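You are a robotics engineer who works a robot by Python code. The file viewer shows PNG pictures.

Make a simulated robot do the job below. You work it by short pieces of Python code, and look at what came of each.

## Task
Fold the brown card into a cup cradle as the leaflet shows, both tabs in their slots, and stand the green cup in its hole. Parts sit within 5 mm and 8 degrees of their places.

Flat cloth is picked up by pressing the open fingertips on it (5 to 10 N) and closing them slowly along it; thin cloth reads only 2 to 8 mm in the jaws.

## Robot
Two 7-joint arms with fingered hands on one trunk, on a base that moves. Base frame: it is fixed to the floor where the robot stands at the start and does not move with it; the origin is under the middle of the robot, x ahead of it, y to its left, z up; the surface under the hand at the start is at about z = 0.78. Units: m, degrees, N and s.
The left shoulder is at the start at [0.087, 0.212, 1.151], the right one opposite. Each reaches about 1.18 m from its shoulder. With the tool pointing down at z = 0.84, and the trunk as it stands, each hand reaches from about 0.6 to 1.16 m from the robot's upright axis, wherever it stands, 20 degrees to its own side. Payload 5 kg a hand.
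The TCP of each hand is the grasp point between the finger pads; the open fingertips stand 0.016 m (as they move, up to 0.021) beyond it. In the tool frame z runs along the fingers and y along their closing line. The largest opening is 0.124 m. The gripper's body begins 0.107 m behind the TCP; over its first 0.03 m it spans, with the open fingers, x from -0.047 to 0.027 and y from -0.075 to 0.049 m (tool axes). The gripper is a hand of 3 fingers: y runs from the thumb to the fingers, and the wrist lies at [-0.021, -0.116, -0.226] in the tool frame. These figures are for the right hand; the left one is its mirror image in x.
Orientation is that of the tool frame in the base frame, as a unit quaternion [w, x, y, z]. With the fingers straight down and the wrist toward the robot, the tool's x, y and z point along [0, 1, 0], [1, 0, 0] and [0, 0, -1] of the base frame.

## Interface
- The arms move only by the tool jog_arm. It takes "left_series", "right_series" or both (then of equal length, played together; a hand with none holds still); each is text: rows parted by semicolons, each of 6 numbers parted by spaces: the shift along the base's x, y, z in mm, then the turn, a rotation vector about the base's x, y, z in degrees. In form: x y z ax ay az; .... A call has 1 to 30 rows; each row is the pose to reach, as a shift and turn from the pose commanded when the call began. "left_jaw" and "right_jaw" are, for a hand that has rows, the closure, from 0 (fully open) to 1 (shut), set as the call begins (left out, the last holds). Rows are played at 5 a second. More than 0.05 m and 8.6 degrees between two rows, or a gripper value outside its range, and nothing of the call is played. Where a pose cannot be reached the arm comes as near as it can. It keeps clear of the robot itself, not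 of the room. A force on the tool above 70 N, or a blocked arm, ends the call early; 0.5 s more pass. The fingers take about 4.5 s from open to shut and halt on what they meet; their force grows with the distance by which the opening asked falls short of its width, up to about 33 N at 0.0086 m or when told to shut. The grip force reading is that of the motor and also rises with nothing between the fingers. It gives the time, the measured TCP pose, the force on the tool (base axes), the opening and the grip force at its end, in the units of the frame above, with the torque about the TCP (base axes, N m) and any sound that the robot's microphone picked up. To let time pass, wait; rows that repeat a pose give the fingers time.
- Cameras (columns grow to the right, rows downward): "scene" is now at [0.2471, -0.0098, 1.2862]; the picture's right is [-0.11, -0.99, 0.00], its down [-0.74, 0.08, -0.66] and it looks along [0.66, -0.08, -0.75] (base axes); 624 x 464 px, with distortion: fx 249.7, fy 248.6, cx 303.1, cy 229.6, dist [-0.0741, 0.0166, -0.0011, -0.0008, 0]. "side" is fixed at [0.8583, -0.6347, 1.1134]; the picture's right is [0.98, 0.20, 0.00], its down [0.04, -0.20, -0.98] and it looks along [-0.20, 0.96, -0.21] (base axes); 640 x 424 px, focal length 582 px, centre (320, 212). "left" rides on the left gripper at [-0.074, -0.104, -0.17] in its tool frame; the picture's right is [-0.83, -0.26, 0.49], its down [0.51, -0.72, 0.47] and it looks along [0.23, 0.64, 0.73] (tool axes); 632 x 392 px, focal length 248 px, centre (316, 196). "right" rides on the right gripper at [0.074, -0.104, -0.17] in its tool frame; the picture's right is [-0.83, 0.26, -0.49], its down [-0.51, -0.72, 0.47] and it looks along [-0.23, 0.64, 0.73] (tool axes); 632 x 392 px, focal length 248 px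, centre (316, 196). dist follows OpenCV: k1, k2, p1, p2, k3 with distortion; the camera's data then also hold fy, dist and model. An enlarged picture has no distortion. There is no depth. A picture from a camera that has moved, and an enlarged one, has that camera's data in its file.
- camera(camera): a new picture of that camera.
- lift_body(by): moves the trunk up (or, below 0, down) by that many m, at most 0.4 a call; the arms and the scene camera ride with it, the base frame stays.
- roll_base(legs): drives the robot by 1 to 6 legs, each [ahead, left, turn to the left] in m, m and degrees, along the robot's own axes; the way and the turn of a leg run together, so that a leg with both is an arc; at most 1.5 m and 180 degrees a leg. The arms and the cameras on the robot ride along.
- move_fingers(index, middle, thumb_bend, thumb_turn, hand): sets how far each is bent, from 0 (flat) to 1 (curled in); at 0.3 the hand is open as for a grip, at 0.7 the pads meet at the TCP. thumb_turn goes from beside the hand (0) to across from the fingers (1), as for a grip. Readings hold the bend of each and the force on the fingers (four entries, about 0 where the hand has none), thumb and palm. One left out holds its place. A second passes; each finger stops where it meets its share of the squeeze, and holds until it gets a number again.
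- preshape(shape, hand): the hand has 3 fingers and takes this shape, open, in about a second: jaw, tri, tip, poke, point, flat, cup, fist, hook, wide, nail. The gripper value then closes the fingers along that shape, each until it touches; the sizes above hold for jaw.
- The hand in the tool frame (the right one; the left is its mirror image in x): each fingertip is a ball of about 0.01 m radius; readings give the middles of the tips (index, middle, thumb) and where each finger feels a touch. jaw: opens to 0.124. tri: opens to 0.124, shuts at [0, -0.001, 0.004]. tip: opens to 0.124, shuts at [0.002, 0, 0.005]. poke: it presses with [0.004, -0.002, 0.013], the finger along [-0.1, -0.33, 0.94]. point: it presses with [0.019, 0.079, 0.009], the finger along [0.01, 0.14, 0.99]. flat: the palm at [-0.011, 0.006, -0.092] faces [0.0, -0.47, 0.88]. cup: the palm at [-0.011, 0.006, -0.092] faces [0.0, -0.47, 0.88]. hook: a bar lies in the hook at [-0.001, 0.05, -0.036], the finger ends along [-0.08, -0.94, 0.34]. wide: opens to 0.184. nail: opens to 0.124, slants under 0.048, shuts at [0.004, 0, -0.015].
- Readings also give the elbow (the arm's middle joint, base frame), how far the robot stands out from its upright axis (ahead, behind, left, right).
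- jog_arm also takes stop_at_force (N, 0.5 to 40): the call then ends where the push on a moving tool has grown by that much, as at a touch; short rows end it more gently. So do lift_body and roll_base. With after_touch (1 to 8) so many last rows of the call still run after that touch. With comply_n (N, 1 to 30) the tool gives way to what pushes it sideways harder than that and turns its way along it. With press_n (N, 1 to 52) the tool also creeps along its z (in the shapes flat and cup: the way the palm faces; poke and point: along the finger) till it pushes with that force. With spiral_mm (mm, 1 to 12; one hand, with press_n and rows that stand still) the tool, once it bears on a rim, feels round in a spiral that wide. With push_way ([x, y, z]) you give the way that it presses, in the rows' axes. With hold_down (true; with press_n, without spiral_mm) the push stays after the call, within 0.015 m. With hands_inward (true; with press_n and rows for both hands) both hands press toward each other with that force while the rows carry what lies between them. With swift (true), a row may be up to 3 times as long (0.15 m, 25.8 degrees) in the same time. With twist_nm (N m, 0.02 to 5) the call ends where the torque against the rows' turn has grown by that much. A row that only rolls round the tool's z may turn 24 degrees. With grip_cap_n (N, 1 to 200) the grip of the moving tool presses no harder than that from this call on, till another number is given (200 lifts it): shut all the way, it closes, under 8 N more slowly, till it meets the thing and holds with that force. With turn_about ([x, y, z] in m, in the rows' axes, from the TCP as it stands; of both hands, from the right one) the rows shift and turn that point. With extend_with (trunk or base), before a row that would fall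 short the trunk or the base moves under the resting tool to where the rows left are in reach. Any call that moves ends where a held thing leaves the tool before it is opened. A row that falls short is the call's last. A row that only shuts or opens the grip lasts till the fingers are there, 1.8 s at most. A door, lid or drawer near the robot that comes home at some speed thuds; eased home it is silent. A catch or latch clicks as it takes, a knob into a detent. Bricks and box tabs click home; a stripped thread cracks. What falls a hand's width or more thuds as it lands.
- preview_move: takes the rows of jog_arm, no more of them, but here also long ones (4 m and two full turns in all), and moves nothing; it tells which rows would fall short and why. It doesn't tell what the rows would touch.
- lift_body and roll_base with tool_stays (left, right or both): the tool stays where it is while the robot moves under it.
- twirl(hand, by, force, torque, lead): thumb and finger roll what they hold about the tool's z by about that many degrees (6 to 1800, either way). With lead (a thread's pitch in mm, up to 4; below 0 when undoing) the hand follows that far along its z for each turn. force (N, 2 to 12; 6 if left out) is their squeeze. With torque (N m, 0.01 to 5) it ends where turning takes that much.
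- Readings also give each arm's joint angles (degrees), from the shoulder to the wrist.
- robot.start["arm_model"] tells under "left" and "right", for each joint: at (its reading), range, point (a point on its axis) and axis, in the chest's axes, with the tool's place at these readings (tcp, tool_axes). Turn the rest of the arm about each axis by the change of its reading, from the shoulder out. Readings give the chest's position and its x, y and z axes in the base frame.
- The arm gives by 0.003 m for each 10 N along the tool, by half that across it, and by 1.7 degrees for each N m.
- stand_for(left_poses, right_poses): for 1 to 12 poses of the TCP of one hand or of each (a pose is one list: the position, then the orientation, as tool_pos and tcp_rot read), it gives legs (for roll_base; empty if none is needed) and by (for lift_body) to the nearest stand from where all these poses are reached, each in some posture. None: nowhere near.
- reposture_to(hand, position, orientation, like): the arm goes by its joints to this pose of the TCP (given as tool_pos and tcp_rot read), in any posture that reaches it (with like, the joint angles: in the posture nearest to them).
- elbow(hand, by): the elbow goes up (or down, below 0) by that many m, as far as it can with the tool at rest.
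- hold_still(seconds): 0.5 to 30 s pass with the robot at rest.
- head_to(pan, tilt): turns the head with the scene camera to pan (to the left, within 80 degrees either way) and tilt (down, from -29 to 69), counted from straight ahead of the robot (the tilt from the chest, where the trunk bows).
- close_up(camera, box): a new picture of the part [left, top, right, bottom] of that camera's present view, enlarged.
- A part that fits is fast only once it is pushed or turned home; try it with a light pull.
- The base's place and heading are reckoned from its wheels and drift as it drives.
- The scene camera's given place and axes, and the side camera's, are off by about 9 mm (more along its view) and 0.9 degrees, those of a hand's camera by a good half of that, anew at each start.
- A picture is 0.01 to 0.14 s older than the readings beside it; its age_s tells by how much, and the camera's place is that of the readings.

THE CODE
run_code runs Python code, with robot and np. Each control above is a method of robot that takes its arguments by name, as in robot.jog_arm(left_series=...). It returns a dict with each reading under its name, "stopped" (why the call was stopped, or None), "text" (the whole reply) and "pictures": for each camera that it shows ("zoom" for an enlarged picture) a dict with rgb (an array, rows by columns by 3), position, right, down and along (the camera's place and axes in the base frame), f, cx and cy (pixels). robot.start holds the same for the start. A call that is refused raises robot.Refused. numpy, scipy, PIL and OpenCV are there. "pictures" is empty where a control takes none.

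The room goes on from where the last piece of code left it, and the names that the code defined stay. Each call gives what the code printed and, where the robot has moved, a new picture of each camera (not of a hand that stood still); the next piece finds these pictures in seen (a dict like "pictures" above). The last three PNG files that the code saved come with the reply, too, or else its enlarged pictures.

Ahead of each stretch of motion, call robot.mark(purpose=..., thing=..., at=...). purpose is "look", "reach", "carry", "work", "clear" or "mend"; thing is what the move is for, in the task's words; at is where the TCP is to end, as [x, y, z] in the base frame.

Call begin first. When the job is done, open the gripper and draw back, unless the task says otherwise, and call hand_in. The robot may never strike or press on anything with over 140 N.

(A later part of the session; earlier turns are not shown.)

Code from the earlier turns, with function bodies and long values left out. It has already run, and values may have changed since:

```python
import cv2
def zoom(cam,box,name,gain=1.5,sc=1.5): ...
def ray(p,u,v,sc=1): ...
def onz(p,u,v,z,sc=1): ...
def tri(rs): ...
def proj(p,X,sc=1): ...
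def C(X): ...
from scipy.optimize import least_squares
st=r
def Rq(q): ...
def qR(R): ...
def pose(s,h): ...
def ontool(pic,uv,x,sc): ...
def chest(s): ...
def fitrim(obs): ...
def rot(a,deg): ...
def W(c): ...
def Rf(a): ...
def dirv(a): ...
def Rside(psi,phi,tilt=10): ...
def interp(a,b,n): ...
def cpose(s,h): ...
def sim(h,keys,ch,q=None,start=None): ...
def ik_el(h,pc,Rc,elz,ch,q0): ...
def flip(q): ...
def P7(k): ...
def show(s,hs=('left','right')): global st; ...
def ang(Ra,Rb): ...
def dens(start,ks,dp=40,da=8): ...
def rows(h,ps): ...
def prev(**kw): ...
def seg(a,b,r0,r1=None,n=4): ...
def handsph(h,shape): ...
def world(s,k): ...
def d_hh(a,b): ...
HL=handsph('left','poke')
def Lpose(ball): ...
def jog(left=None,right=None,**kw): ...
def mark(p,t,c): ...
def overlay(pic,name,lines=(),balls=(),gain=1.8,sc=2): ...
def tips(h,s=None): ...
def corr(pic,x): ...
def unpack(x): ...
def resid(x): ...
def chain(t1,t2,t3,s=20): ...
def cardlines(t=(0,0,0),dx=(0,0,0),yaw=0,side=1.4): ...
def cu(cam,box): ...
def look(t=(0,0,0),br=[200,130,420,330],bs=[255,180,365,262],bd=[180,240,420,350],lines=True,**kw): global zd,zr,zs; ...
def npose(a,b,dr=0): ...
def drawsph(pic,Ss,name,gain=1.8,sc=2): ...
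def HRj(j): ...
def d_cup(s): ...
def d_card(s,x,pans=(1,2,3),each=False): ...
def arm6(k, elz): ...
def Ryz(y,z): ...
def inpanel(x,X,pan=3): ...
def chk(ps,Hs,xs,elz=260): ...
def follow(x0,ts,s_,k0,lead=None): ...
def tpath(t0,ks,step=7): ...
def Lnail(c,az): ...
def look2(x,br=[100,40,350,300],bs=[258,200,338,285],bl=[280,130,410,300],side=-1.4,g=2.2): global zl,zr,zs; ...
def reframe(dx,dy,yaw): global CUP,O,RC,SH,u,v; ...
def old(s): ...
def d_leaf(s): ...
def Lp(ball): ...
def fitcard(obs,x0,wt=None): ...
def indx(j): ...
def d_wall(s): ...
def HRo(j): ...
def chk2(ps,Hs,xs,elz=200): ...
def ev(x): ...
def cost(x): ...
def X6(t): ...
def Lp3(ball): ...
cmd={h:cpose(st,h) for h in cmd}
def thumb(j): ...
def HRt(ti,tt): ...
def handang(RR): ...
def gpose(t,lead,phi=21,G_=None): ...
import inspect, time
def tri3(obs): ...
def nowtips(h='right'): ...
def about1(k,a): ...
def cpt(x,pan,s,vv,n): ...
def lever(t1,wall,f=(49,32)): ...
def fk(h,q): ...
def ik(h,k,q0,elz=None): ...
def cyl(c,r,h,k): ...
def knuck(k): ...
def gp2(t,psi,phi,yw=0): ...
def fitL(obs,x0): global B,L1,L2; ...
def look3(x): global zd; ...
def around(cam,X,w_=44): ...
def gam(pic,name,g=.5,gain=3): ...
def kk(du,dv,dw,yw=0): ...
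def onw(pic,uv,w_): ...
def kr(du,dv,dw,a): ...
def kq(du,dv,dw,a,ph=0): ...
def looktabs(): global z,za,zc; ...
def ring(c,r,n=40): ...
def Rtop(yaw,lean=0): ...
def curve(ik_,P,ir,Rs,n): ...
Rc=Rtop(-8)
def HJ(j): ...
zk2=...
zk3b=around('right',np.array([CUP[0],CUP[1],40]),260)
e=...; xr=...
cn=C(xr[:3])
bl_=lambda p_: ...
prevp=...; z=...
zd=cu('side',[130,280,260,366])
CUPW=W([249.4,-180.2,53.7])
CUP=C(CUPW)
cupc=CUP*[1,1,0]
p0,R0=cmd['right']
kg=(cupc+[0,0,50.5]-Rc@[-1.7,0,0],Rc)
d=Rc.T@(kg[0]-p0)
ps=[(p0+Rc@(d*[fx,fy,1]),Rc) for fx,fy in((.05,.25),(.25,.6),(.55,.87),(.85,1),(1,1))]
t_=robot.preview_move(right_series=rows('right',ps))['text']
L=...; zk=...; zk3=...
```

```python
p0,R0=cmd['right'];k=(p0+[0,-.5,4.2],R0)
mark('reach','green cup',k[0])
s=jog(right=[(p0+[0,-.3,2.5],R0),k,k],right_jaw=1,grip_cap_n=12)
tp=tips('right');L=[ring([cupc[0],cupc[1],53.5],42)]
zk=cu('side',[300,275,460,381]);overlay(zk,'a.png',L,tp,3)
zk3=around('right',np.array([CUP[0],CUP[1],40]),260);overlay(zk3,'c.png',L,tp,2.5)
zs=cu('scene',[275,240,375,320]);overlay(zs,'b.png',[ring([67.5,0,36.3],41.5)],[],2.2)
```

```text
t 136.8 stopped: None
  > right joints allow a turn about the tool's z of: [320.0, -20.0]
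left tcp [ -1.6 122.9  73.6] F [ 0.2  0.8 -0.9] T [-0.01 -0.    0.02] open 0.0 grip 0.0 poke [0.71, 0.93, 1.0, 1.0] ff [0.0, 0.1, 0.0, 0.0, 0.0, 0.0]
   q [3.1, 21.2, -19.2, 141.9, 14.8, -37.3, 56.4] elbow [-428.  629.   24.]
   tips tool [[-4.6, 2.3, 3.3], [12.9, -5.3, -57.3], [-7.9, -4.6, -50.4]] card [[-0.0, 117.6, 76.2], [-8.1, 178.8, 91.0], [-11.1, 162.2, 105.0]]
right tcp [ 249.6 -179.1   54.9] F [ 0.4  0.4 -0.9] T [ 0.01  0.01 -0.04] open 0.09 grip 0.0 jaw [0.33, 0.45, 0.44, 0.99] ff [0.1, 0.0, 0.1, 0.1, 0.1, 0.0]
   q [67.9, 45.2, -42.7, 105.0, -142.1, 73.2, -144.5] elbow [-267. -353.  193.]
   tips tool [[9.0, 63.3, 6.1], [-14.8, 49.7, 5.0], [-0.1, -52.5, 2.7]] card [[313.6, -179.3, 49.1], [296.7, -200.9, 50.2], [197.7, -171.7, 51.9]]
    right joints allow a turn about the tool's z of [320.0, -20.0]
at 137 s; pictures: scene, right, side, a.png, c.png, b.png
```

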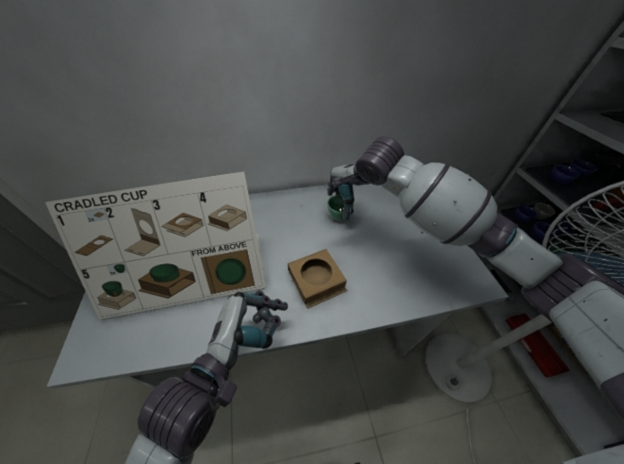

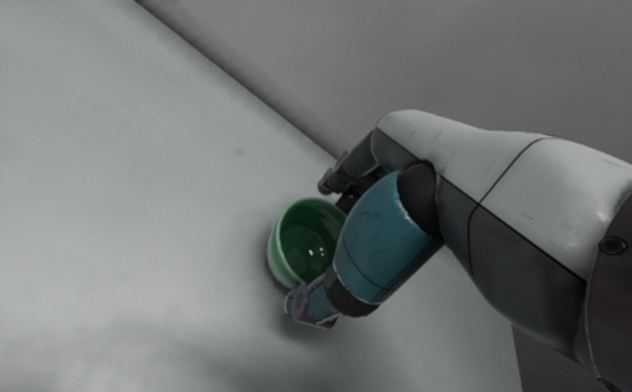

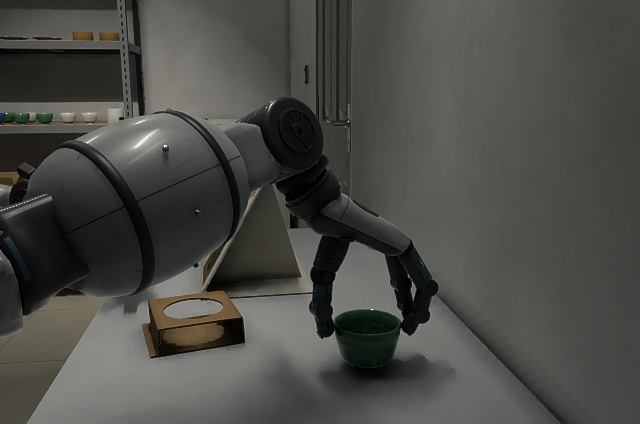

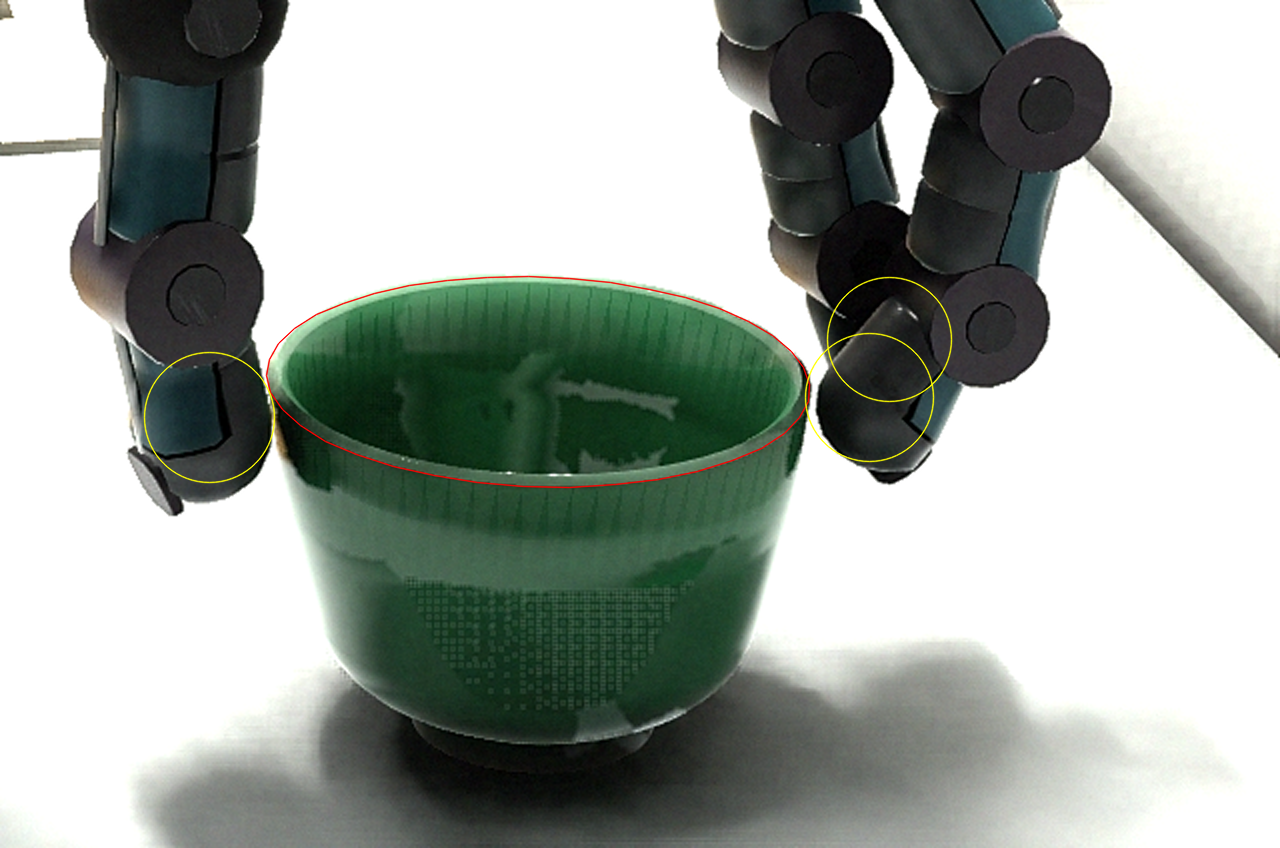

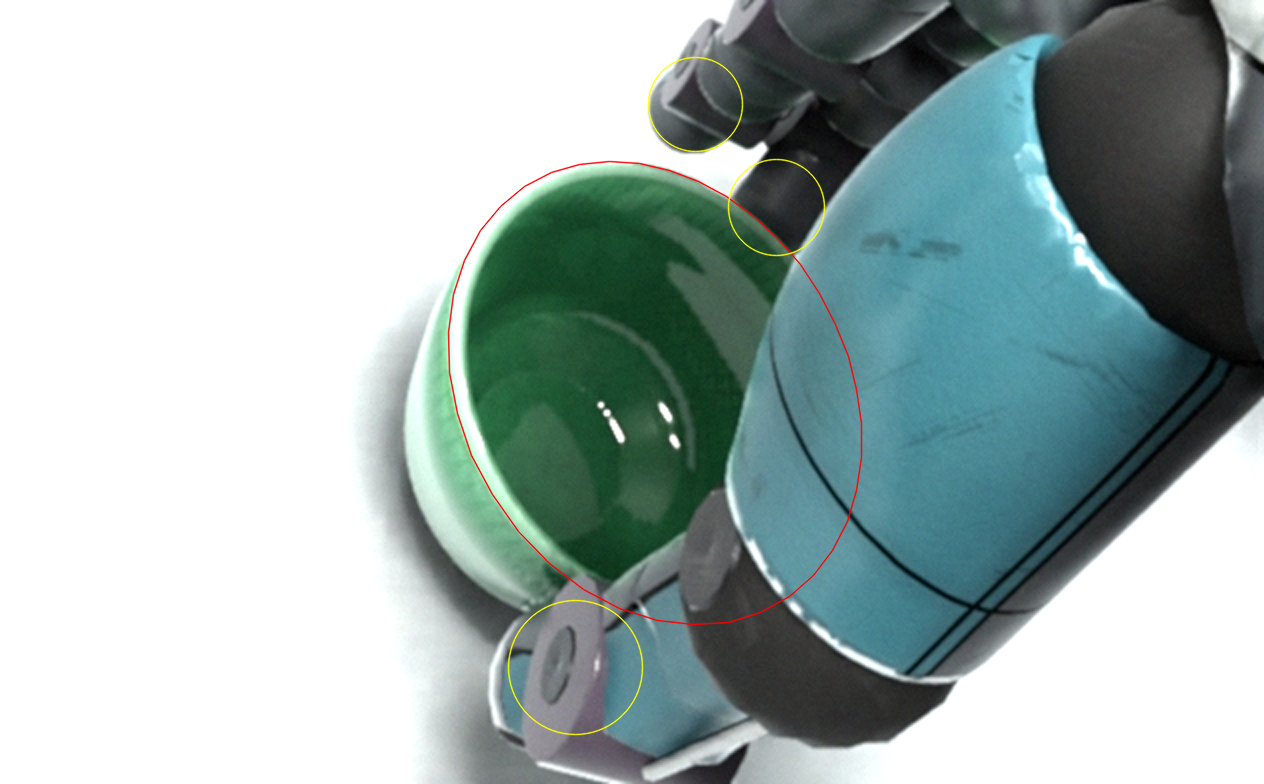

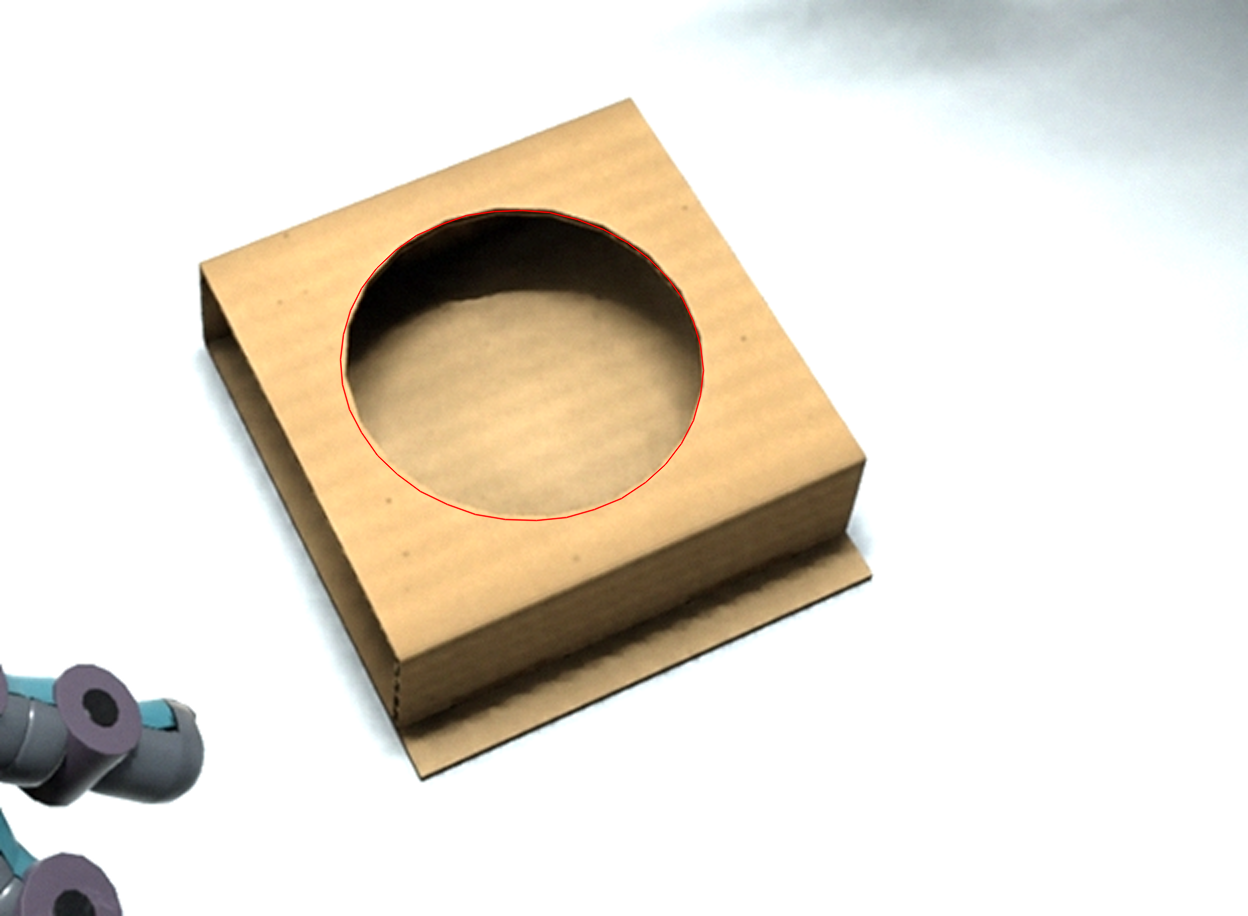

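```python
print(st['text'])
T=nowtips();print(((T-cmd['right'][0])@cmd['right'][1]).round(1))
```

```text
clock: 136.8
left_tool_pos: [0.3897, 0.1405, 0.8556]
left_tcp_rot: [0.469, 0.465, 0.734, -0.157]
left_force: [-0.3, 0.8, -0.9]
left_ft_torque: [-0.01, -0.01, 0.02]
left_opening: 0.0
left_grip_force: 0.0
left_shape: poke
left_bend: [0.71, 0.93, 1.0, 1.0]
left_finger forces: [0.0, 0.1, 0.0, 0.0, 0.0, 0.0]
left_fingertips: [[-0.0046, 0.0023, 0.0033], [0.0129, -0.0053, -0.0573], [-0.0079, -0.0046, -0.0504]]
left_joint angles: [3.1, 21.2, -19.2, 141.9, 14.8, -37.3, 56.4]
left_elbow: [-0.2485, 0.3149, 0.8063]
right_tool_pos: [0.768, 0.0347, 0.8369]
right_tcp_rot: [0.003, 0.527, 0.85, 0.001]
right_force: [0.1, 0.5, -0.9]
right_ft_torque: [0.0, 0.01, -0.04]
right_opening: 0.09
right_grip_force: 0.0
right_shape: jaw
right_bend: [0.33, 0.45, 0.44, 0.99]
right_finger forces: [0.1, 0.0, 0.1, 0.1, 0.1, 0.0]
right_fingertips: [[0.009, 0.0633, 0.0061], [-0.0148, 0.0497, 0.005], [-0.0001, -0.0525, 0.0027]]
right_joint angles: [67.9, 45.2, -42.7, 105.0, -142.1, 73.2, -144.5]
right_elbow: [0.4415, -0.4019, 0.9753]
right joints allow a turn about the tool's z of: [320.0, -20.0]
trunk travel left (down, up): [-0.424, 0.139]
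robot x, y, heading: [-0.0445, -0.0084, 19.9]
stands out: [0.87, 0.262, 0.458, 0.631]
chest position: [0.0101, 0.0098, 1.2386]
chest axes: [[0.831, 0.2985, -0.4695], [-0.338, 0.9411, 0.0], [0.4419, 0.1587, 0.8829]]
head pan, tilt: [-10.1, 48.0]
[[  8.2  64.5   5.7]
 [-15.5  47.1   4.7]
 [ -0.2 -50.4   2.7]]
at 137 s; pictures: scene, side
```

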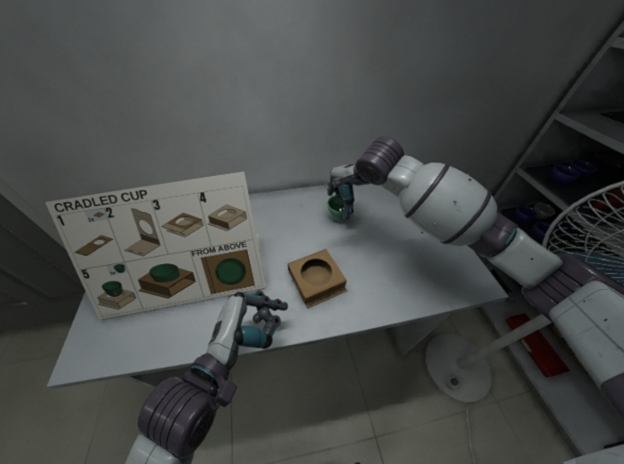

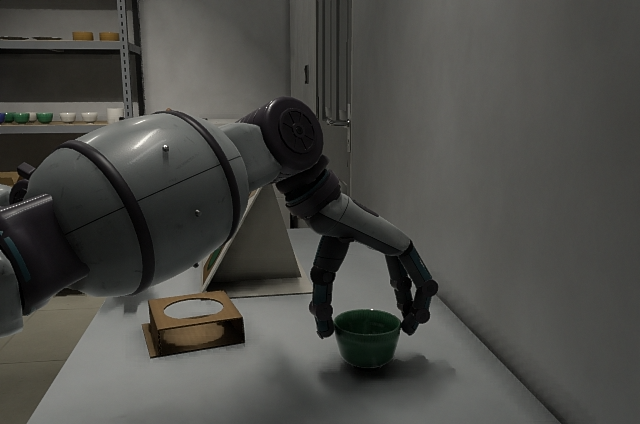

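```python
p0,R0=cmd['right'];k=(p0+[0,0,-2.2],R0)
mark('reach','green cup',k[0])
s=jog(right=[k]*4,right_jaw=1,grip_cap_n=12)
tp=tips('right');L=[ring([cupc[0],cupc[1],53.5],42)]
zk=cu('side',[300,275,460,381]);overlay(zk,'a.png',L,tp,3)
zk3=around('right',np.array([CUP[0],CUP[1],40]),260);overlay(zk3,'c.png',L,tp,2.5)
```

```text
t 137.9 stopped: None
  > right joints allow a turn about the tool's z of: [70.0, -20.0]
left tcp [ -2.  123.   73.8] F [-0.4  0.1  0.3] T [-0.02 -0.02  0.  ] open 0.0 grip 0.1 poke [0.71, 0.93, 1.0, 1.0] ff [0.0, 0.0, 0.0, 0.1, 0.0, 0.0]
   q [3.1, 21.2, -19.2, 141.9, 14.8, -37.2, 56.4] elbow [-428.  629.   24.]
   tips tool [[-4.6, 2.3, 3.3], [12.9, -5.3, -57.3], [-7.9, -4.6, -50.4]] card [[-0.4, 117.7, 76.4], [-8.5, 179.0, 91.1], [-11.5, 162.4, 105.1]]
    left_mean force [0.3, 0.47, -0.17]
right tcp [ 250.  -178.8   55. ] F [-1.2 -0.7  4.2] T [-0.02 -0.02  0.03] open 0.0844 grip 12.2 jaw [0.37, 0.45, 0.46, 0.99] ff [0.0, 7.3, 0.1, 0.1, 8.5, 0.0]
   q [67.9, 45.2, -42.8, 105.0, -142.2, 73.1, -144.4] elbow [-267. -353.  193.]
   tips tool [[7.7, 57.2, 6.9], [-15.9, 49.9, 5.5], [0.9, -45.4, 4.0]] card [[307.8, -179.3, 48.4], [297.1, -201.7, 49.9], [205.2, -171.4, 50.7]]
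    right_mean force [-0.98, -0.34, 2.6]
    right_touch [None, [-0.0151, 0.0417, 0.0038], [0.0, -0.0381, 0.002]]
    right joints allow a turn about the tool's z of [70.0, -20.0]
at 138 s; pictures: scene, right, side, a.png, c.png
```

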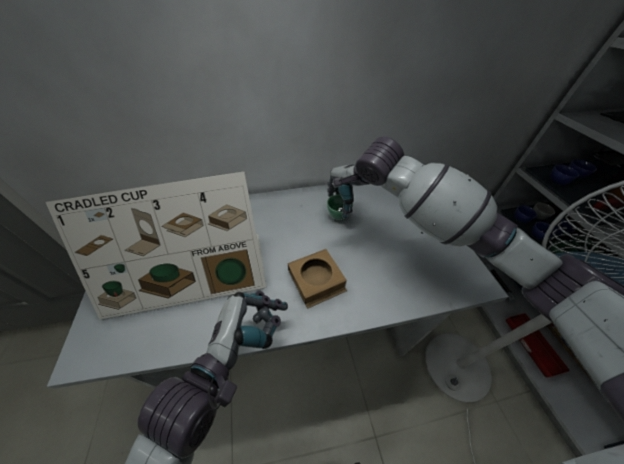

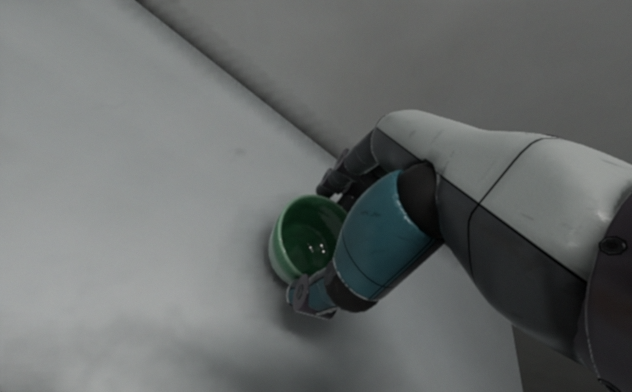

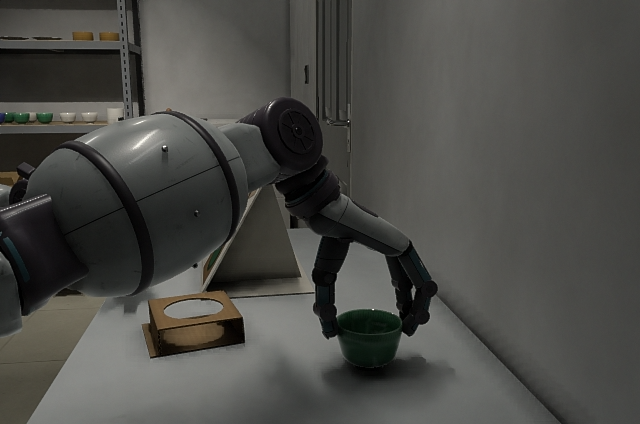

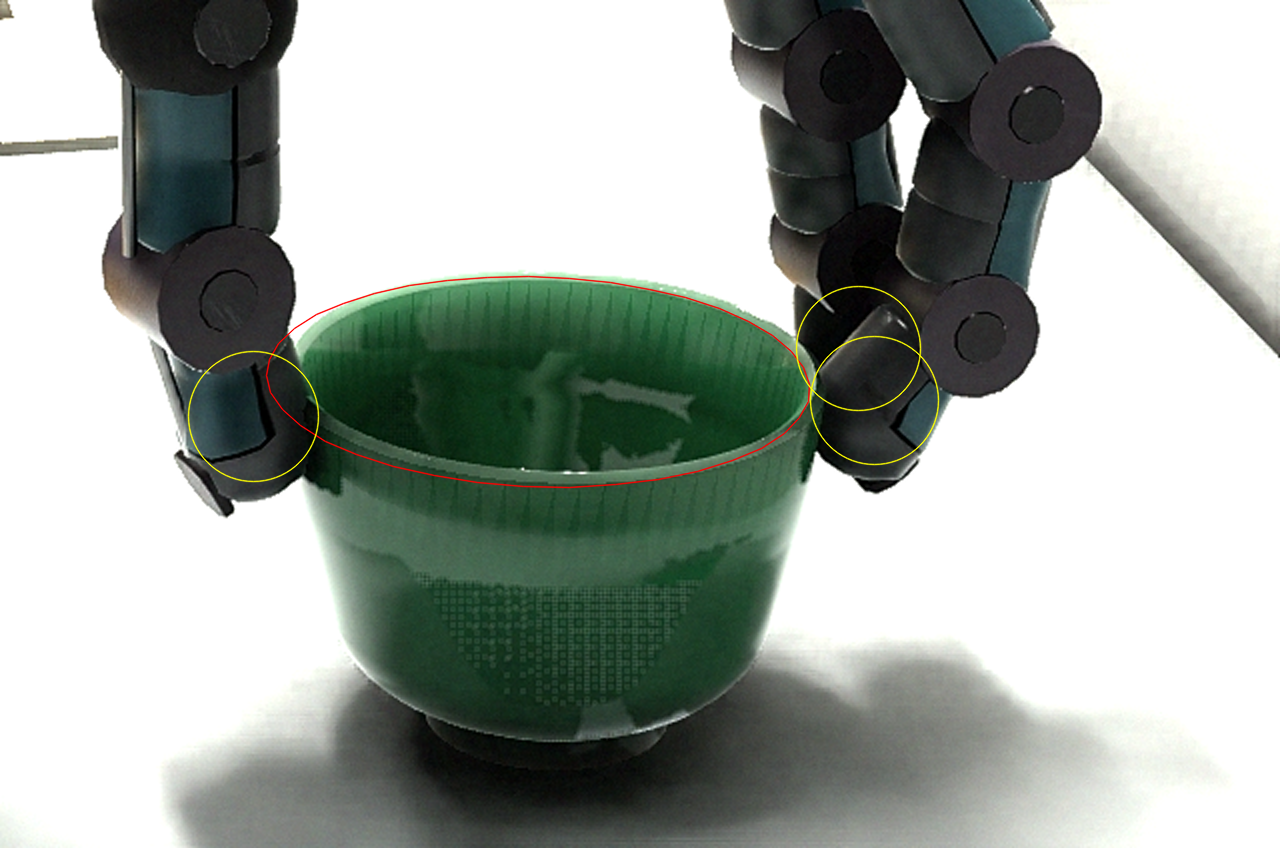

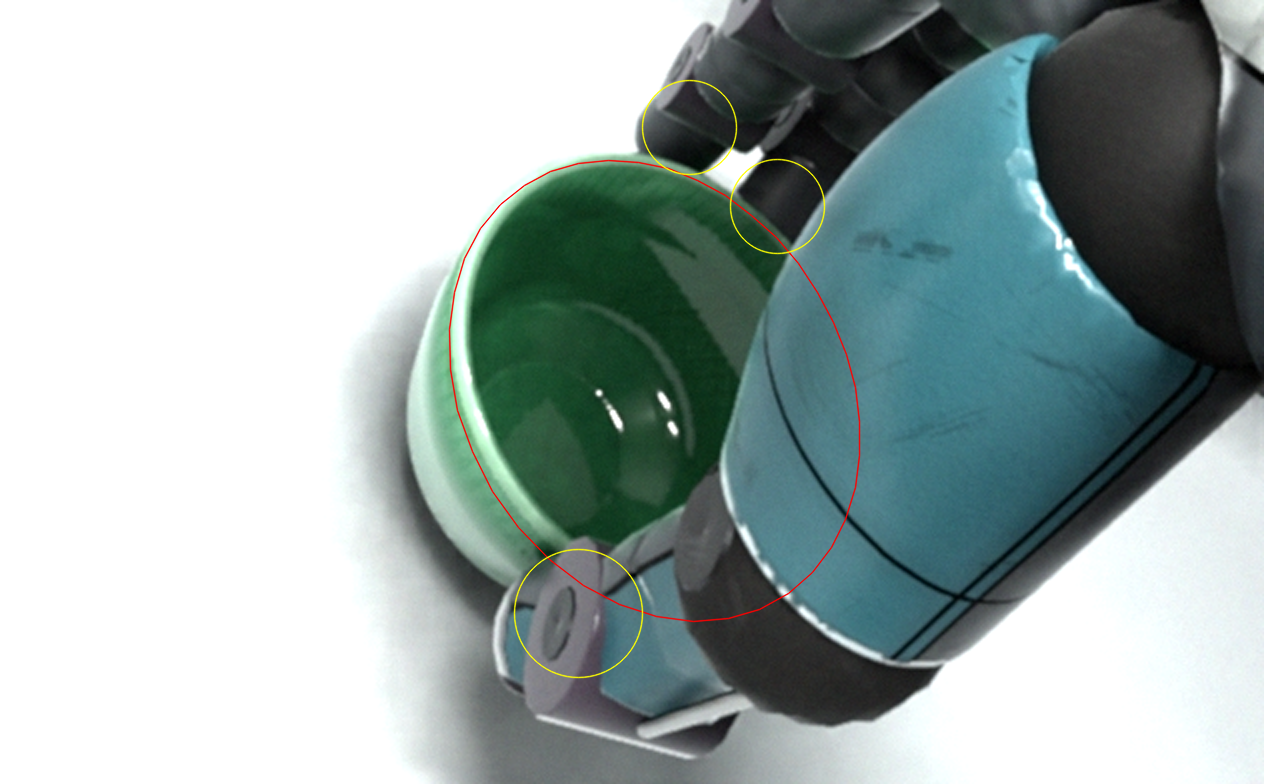

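```python
T=nowtips();print(((T-cmd['right'][0])@cmd['right'][1]).round(1))
p0,R0=cmd['right']
ps=[(p0+[0,0,h],R0) for h in(.5,1,1.5,2,3.5,6.5,11)]
mark('carry','green cup',ps[-1][0])
s=jog(right=ps,grip_cap_n=14)
tp=tips('right');L=[ring([252,-180.5,62],42)]
zk=cu('side',[300,275,460,381]);overlay(zk,'a.png',L,tp,3)
zk3=around('right',np.array([CUP[0],CUP[1],48]),260);overlay(zk3,'c.png',L,tp,2.5)
zk4=around('left',np.array([CUP[0],CUP[1],45]),100);overlay(zk4,'b.png',L,tp,3)
```

```text
[[  7.3  57.4   6.5]
 [-16.4  48.9   4.5]
 [  0.7 -45.5   4.5]]
t 139.8 stopped: None
  > right joints allow a turn about the tool's z of: [320.0, -20.0]
left tcp [ -1.5 122.8  73.6] F [ 0.6 -0.3 -0.1] T [-0.01 -0.02  0.  ] open 0.0 grip 0.1 poke [0.71, 0.93, 1.0, 1.0] ff [0.0, 0.0, 0.0, 0.0, 0.1, 0.0]
   q [3.1, 21.2, -19.2, 141.9, 14.8, -37.3, 56.4] elbow [-428.  629.   24.]
   tips tool [[-4.6, 2.3, 3.3], [12.9, -5.3, -57.3], [-7.9, -4.6, -50.4]] card [[0.0, 117.5, 76.2], [-8.0, 178.8, 90.9], [-11.1, 162.2, 104.9]]
right tcp [ 249.9 -179.2   63.3] F [-0.3  0.4 -0.8] T [ 0.03 -0.03  0.01] open 0.0824 grip 14.6 jaw [0.39, 0.44, 0.48, 1.0] ff [0.0, 10.1, 0.0, 0.0, 10.1, 0.1]
   q [68.6, 45.3, -42.7, 105.4, -141.6, 74.0, -144.4] elbow [-265. -352.  196.]
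   tips tool [[8.6, 53.5, 7.3], [-15.9, 49.9, 5.5], [-0.2, -44.5, 2.9]] card [[304.1, -178.3, 56.2], [297.0, -202.0, 58.1], [205.8, -173.0, 60.2]]
    right_touch [None, [-0.0149, 0.0418, 0.0045], [-0.0013, -0.0368, 0.0016]]
    right joints allow a turn about the tool's z of [320.0, -20.0]
at 140 s; pictures: scene, right, side, a.png, c.png, b.png
```

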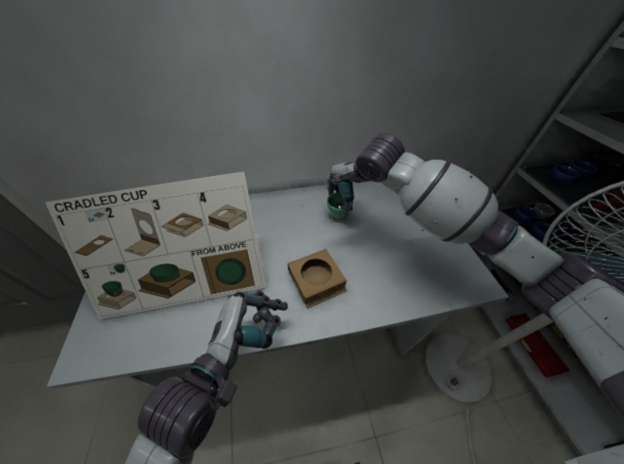

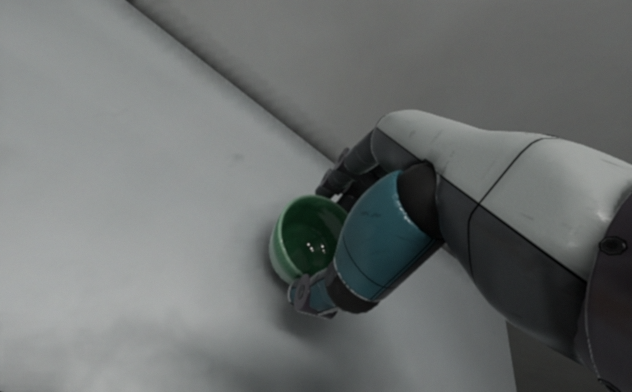

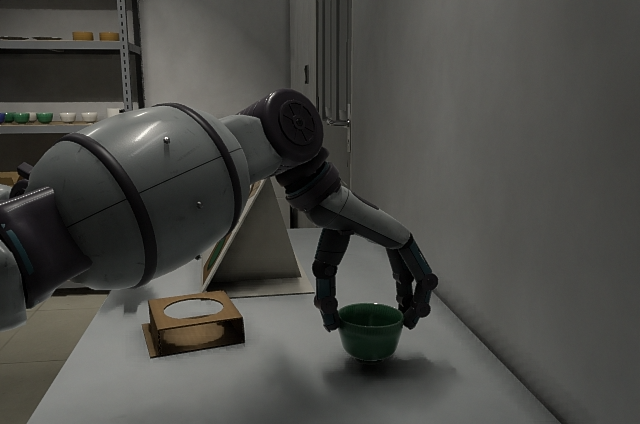

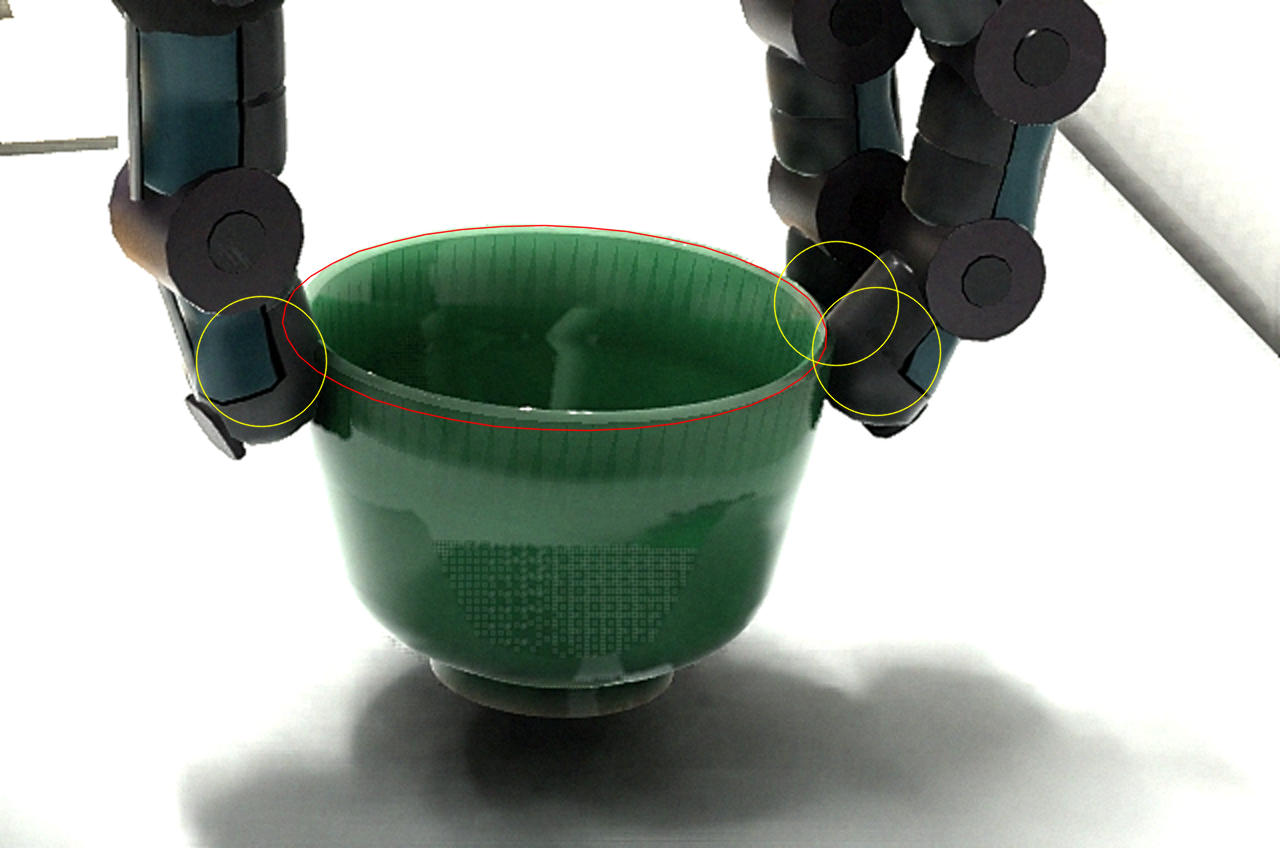

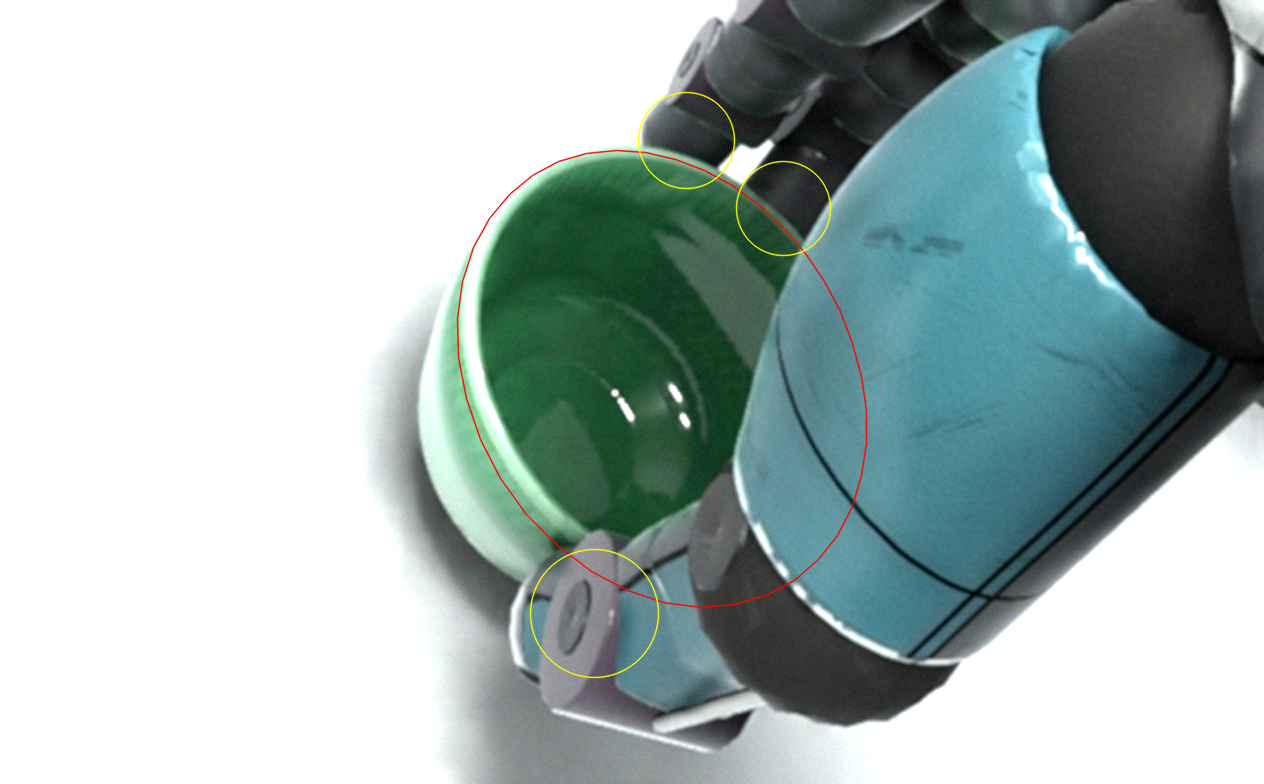

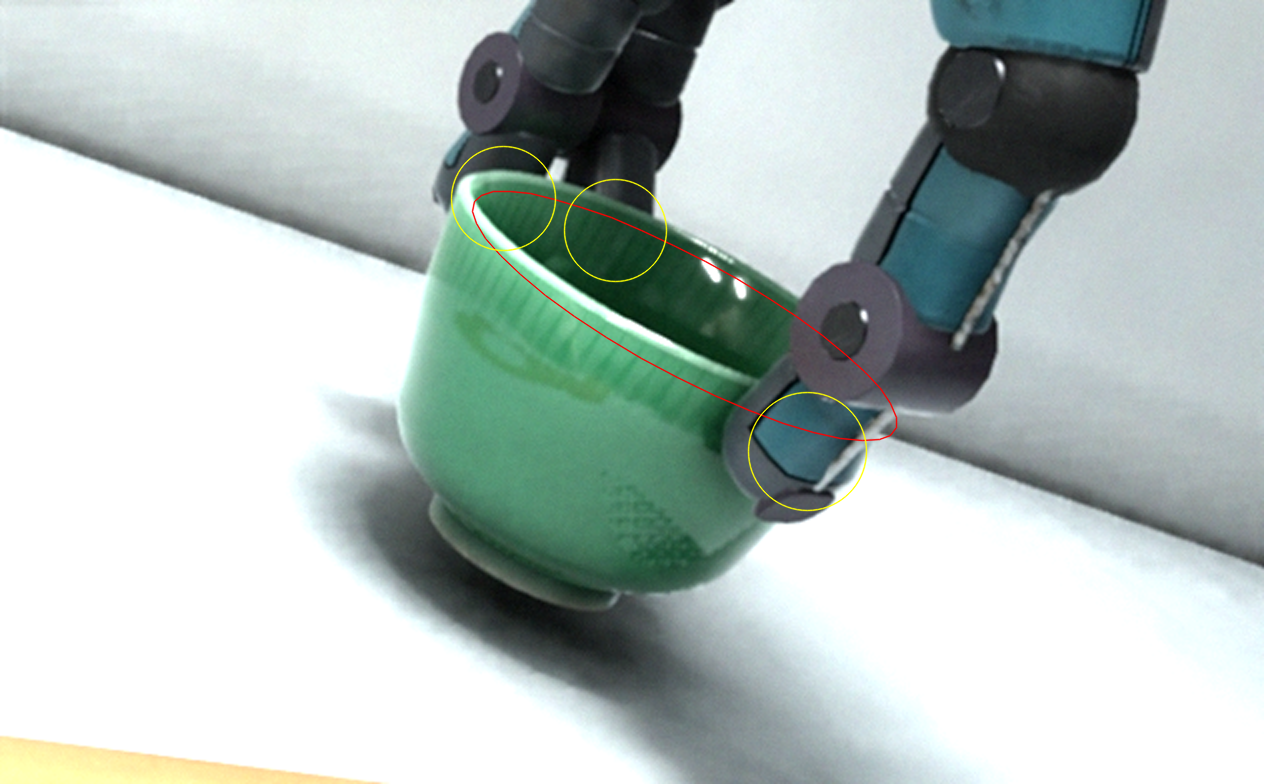

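```python
p0,R0=cmd['right'];co=np.array([-1.4,2.8,0]);Rb=Rtop(15)
hp=np.array([67.5,0,0])-Rb@co
ps=curve([0,2,4,7,10,12,14,16],[p0,p0+[-6,6,20],p0+[-32,32,44],[140,-72,118],hp+[10,-10,116],hp+[0,0,108],hp+[0,0,95],hp+[0,0,87]],[0,2,11,16],[R0,R0,Rb,Rb],16)
print([(k[0].round().tolist()) for k in ps]);print('hands',min(d_hh(world(HL,cmd['left']),world(HJ(.33),k)) for k in ps),'leaf',min(d_leaf(world(HJ(.33),k)) for k in ps))
t_=robot.preview_move(right_series=rows('right',ps+[(hp+[0,0,56],Rb)]))['text'];print(t_)
def lookcup():
    global zk,zk2,zk3,zk4
    p_,R_=cmd['right'];c_=p_+R_@co;tp=tips('right');L=[ring(c_+[0,0,-1.3],42),ring([67.5,0,36.3],41.2),ring(c_+[0,0,-58],19)]
    zk=cu('side',[125,268,265,361]);overlay(zk,'a.png',L,[],3)
    zk3=around('right',np.array([62,0,40]),300);overlay(zk3,'c.png',L,[],2.5)
    zk4=around('left',np.array([62,0,45]),170);overlay(zk4,'b.png',L,[],3)
if t_.startswith('every'):
    mark('carry','green cup',ps[-1][0])
    s=jog(right=ps)
    lookcup()
```

```text
[[248.0, -177.0, 73.0], [244.0, -173.0, 84.0], [234.0, -163.0, 97.0], [218.0, -147.0, 108.0], [195.0, -125.0, 113.0], [167.0, -98.0, 117.0], [140.0, -72.0, 118.0], [114.0, -47.0, 118.0], [90.0, -24.0, 117.0], [74.0, -9.0, 116.0], [67.0, -2.0, 113.0], [64.0, 1.0, 108.0], [64.0, 1.0, 102.0], [64.0, 1.0, 95.0], [64.0, 1.0, 90.0], [64.0, 1.0, 87.0]]
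hands 108.72850156642136 leaf 86.82883141200087
every row is in reach
right fingertips at the last pose, as now bent (base frame): [[0.543, 0.123, 0.831], [0.558, 0.104, 0.833], [0.485, 0.043, 0.835]]
t 143.3 stopped: None
  > right joints allow a turn about the tool's z of: [50.0, -30.0]
left tcp [ -1.6 122.8  73.6] F [-0.3  1.   0.2] T [0.02 0.02 0.01] open 0.0 grip 0.0 poke [0.71, 0.93, 1.0, 1.0] ff [0.0, 0.1, 0.1, 0.0, 0.0, 0.1]
   q [3.0, 21.2, -19.2, 141.8, 14.8, -37.1, 56.4] elbow [-428.  631.   26.]
   tips tool [[-4.6, 2.3, 3.3], [12.9, -5.3, -57.3], [-7.9, -4.6, -50.4]] card [[-0.1, 117.5, 76.2], [-8.1, 178.7, 91.1], [-11.1, 162.1, 105.0]]
right tcp [64.5  0.9 86.3] F [-0.2 -0.2 -0.8] T [-0.03 -0.01  0.01] open 0.0824 grip 13.7 jaw [0.39, 0.44, 0.48, 1.0] ff [0.1, 10.4, 0.0, 0.1, 10.5, 0.1]
   q [60.6, 50.0, -46.3, 135.9, -140.1, 78.9, -144.1] elbow [-324. -365.  186.]
   tips tool [[8.6, 53.5, 7.3], [-15.5, 49.1, 4.4], [-0.2, -44.5, 2.9]] card [[114.0, 22.9, 79.0], [116.0, -1.5, 82.0], [21.6, -10.7, 83.3]]
    right_touch [None, [-0.0145, 0.0428, 0.0043], [-0.001, -0.0367, 0.0026]]
    right joints allow a turn about the tool's z of [50.0, -30.0]
at 143 s; pictures: scene, right, side, a.png, c.png, b.png
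```

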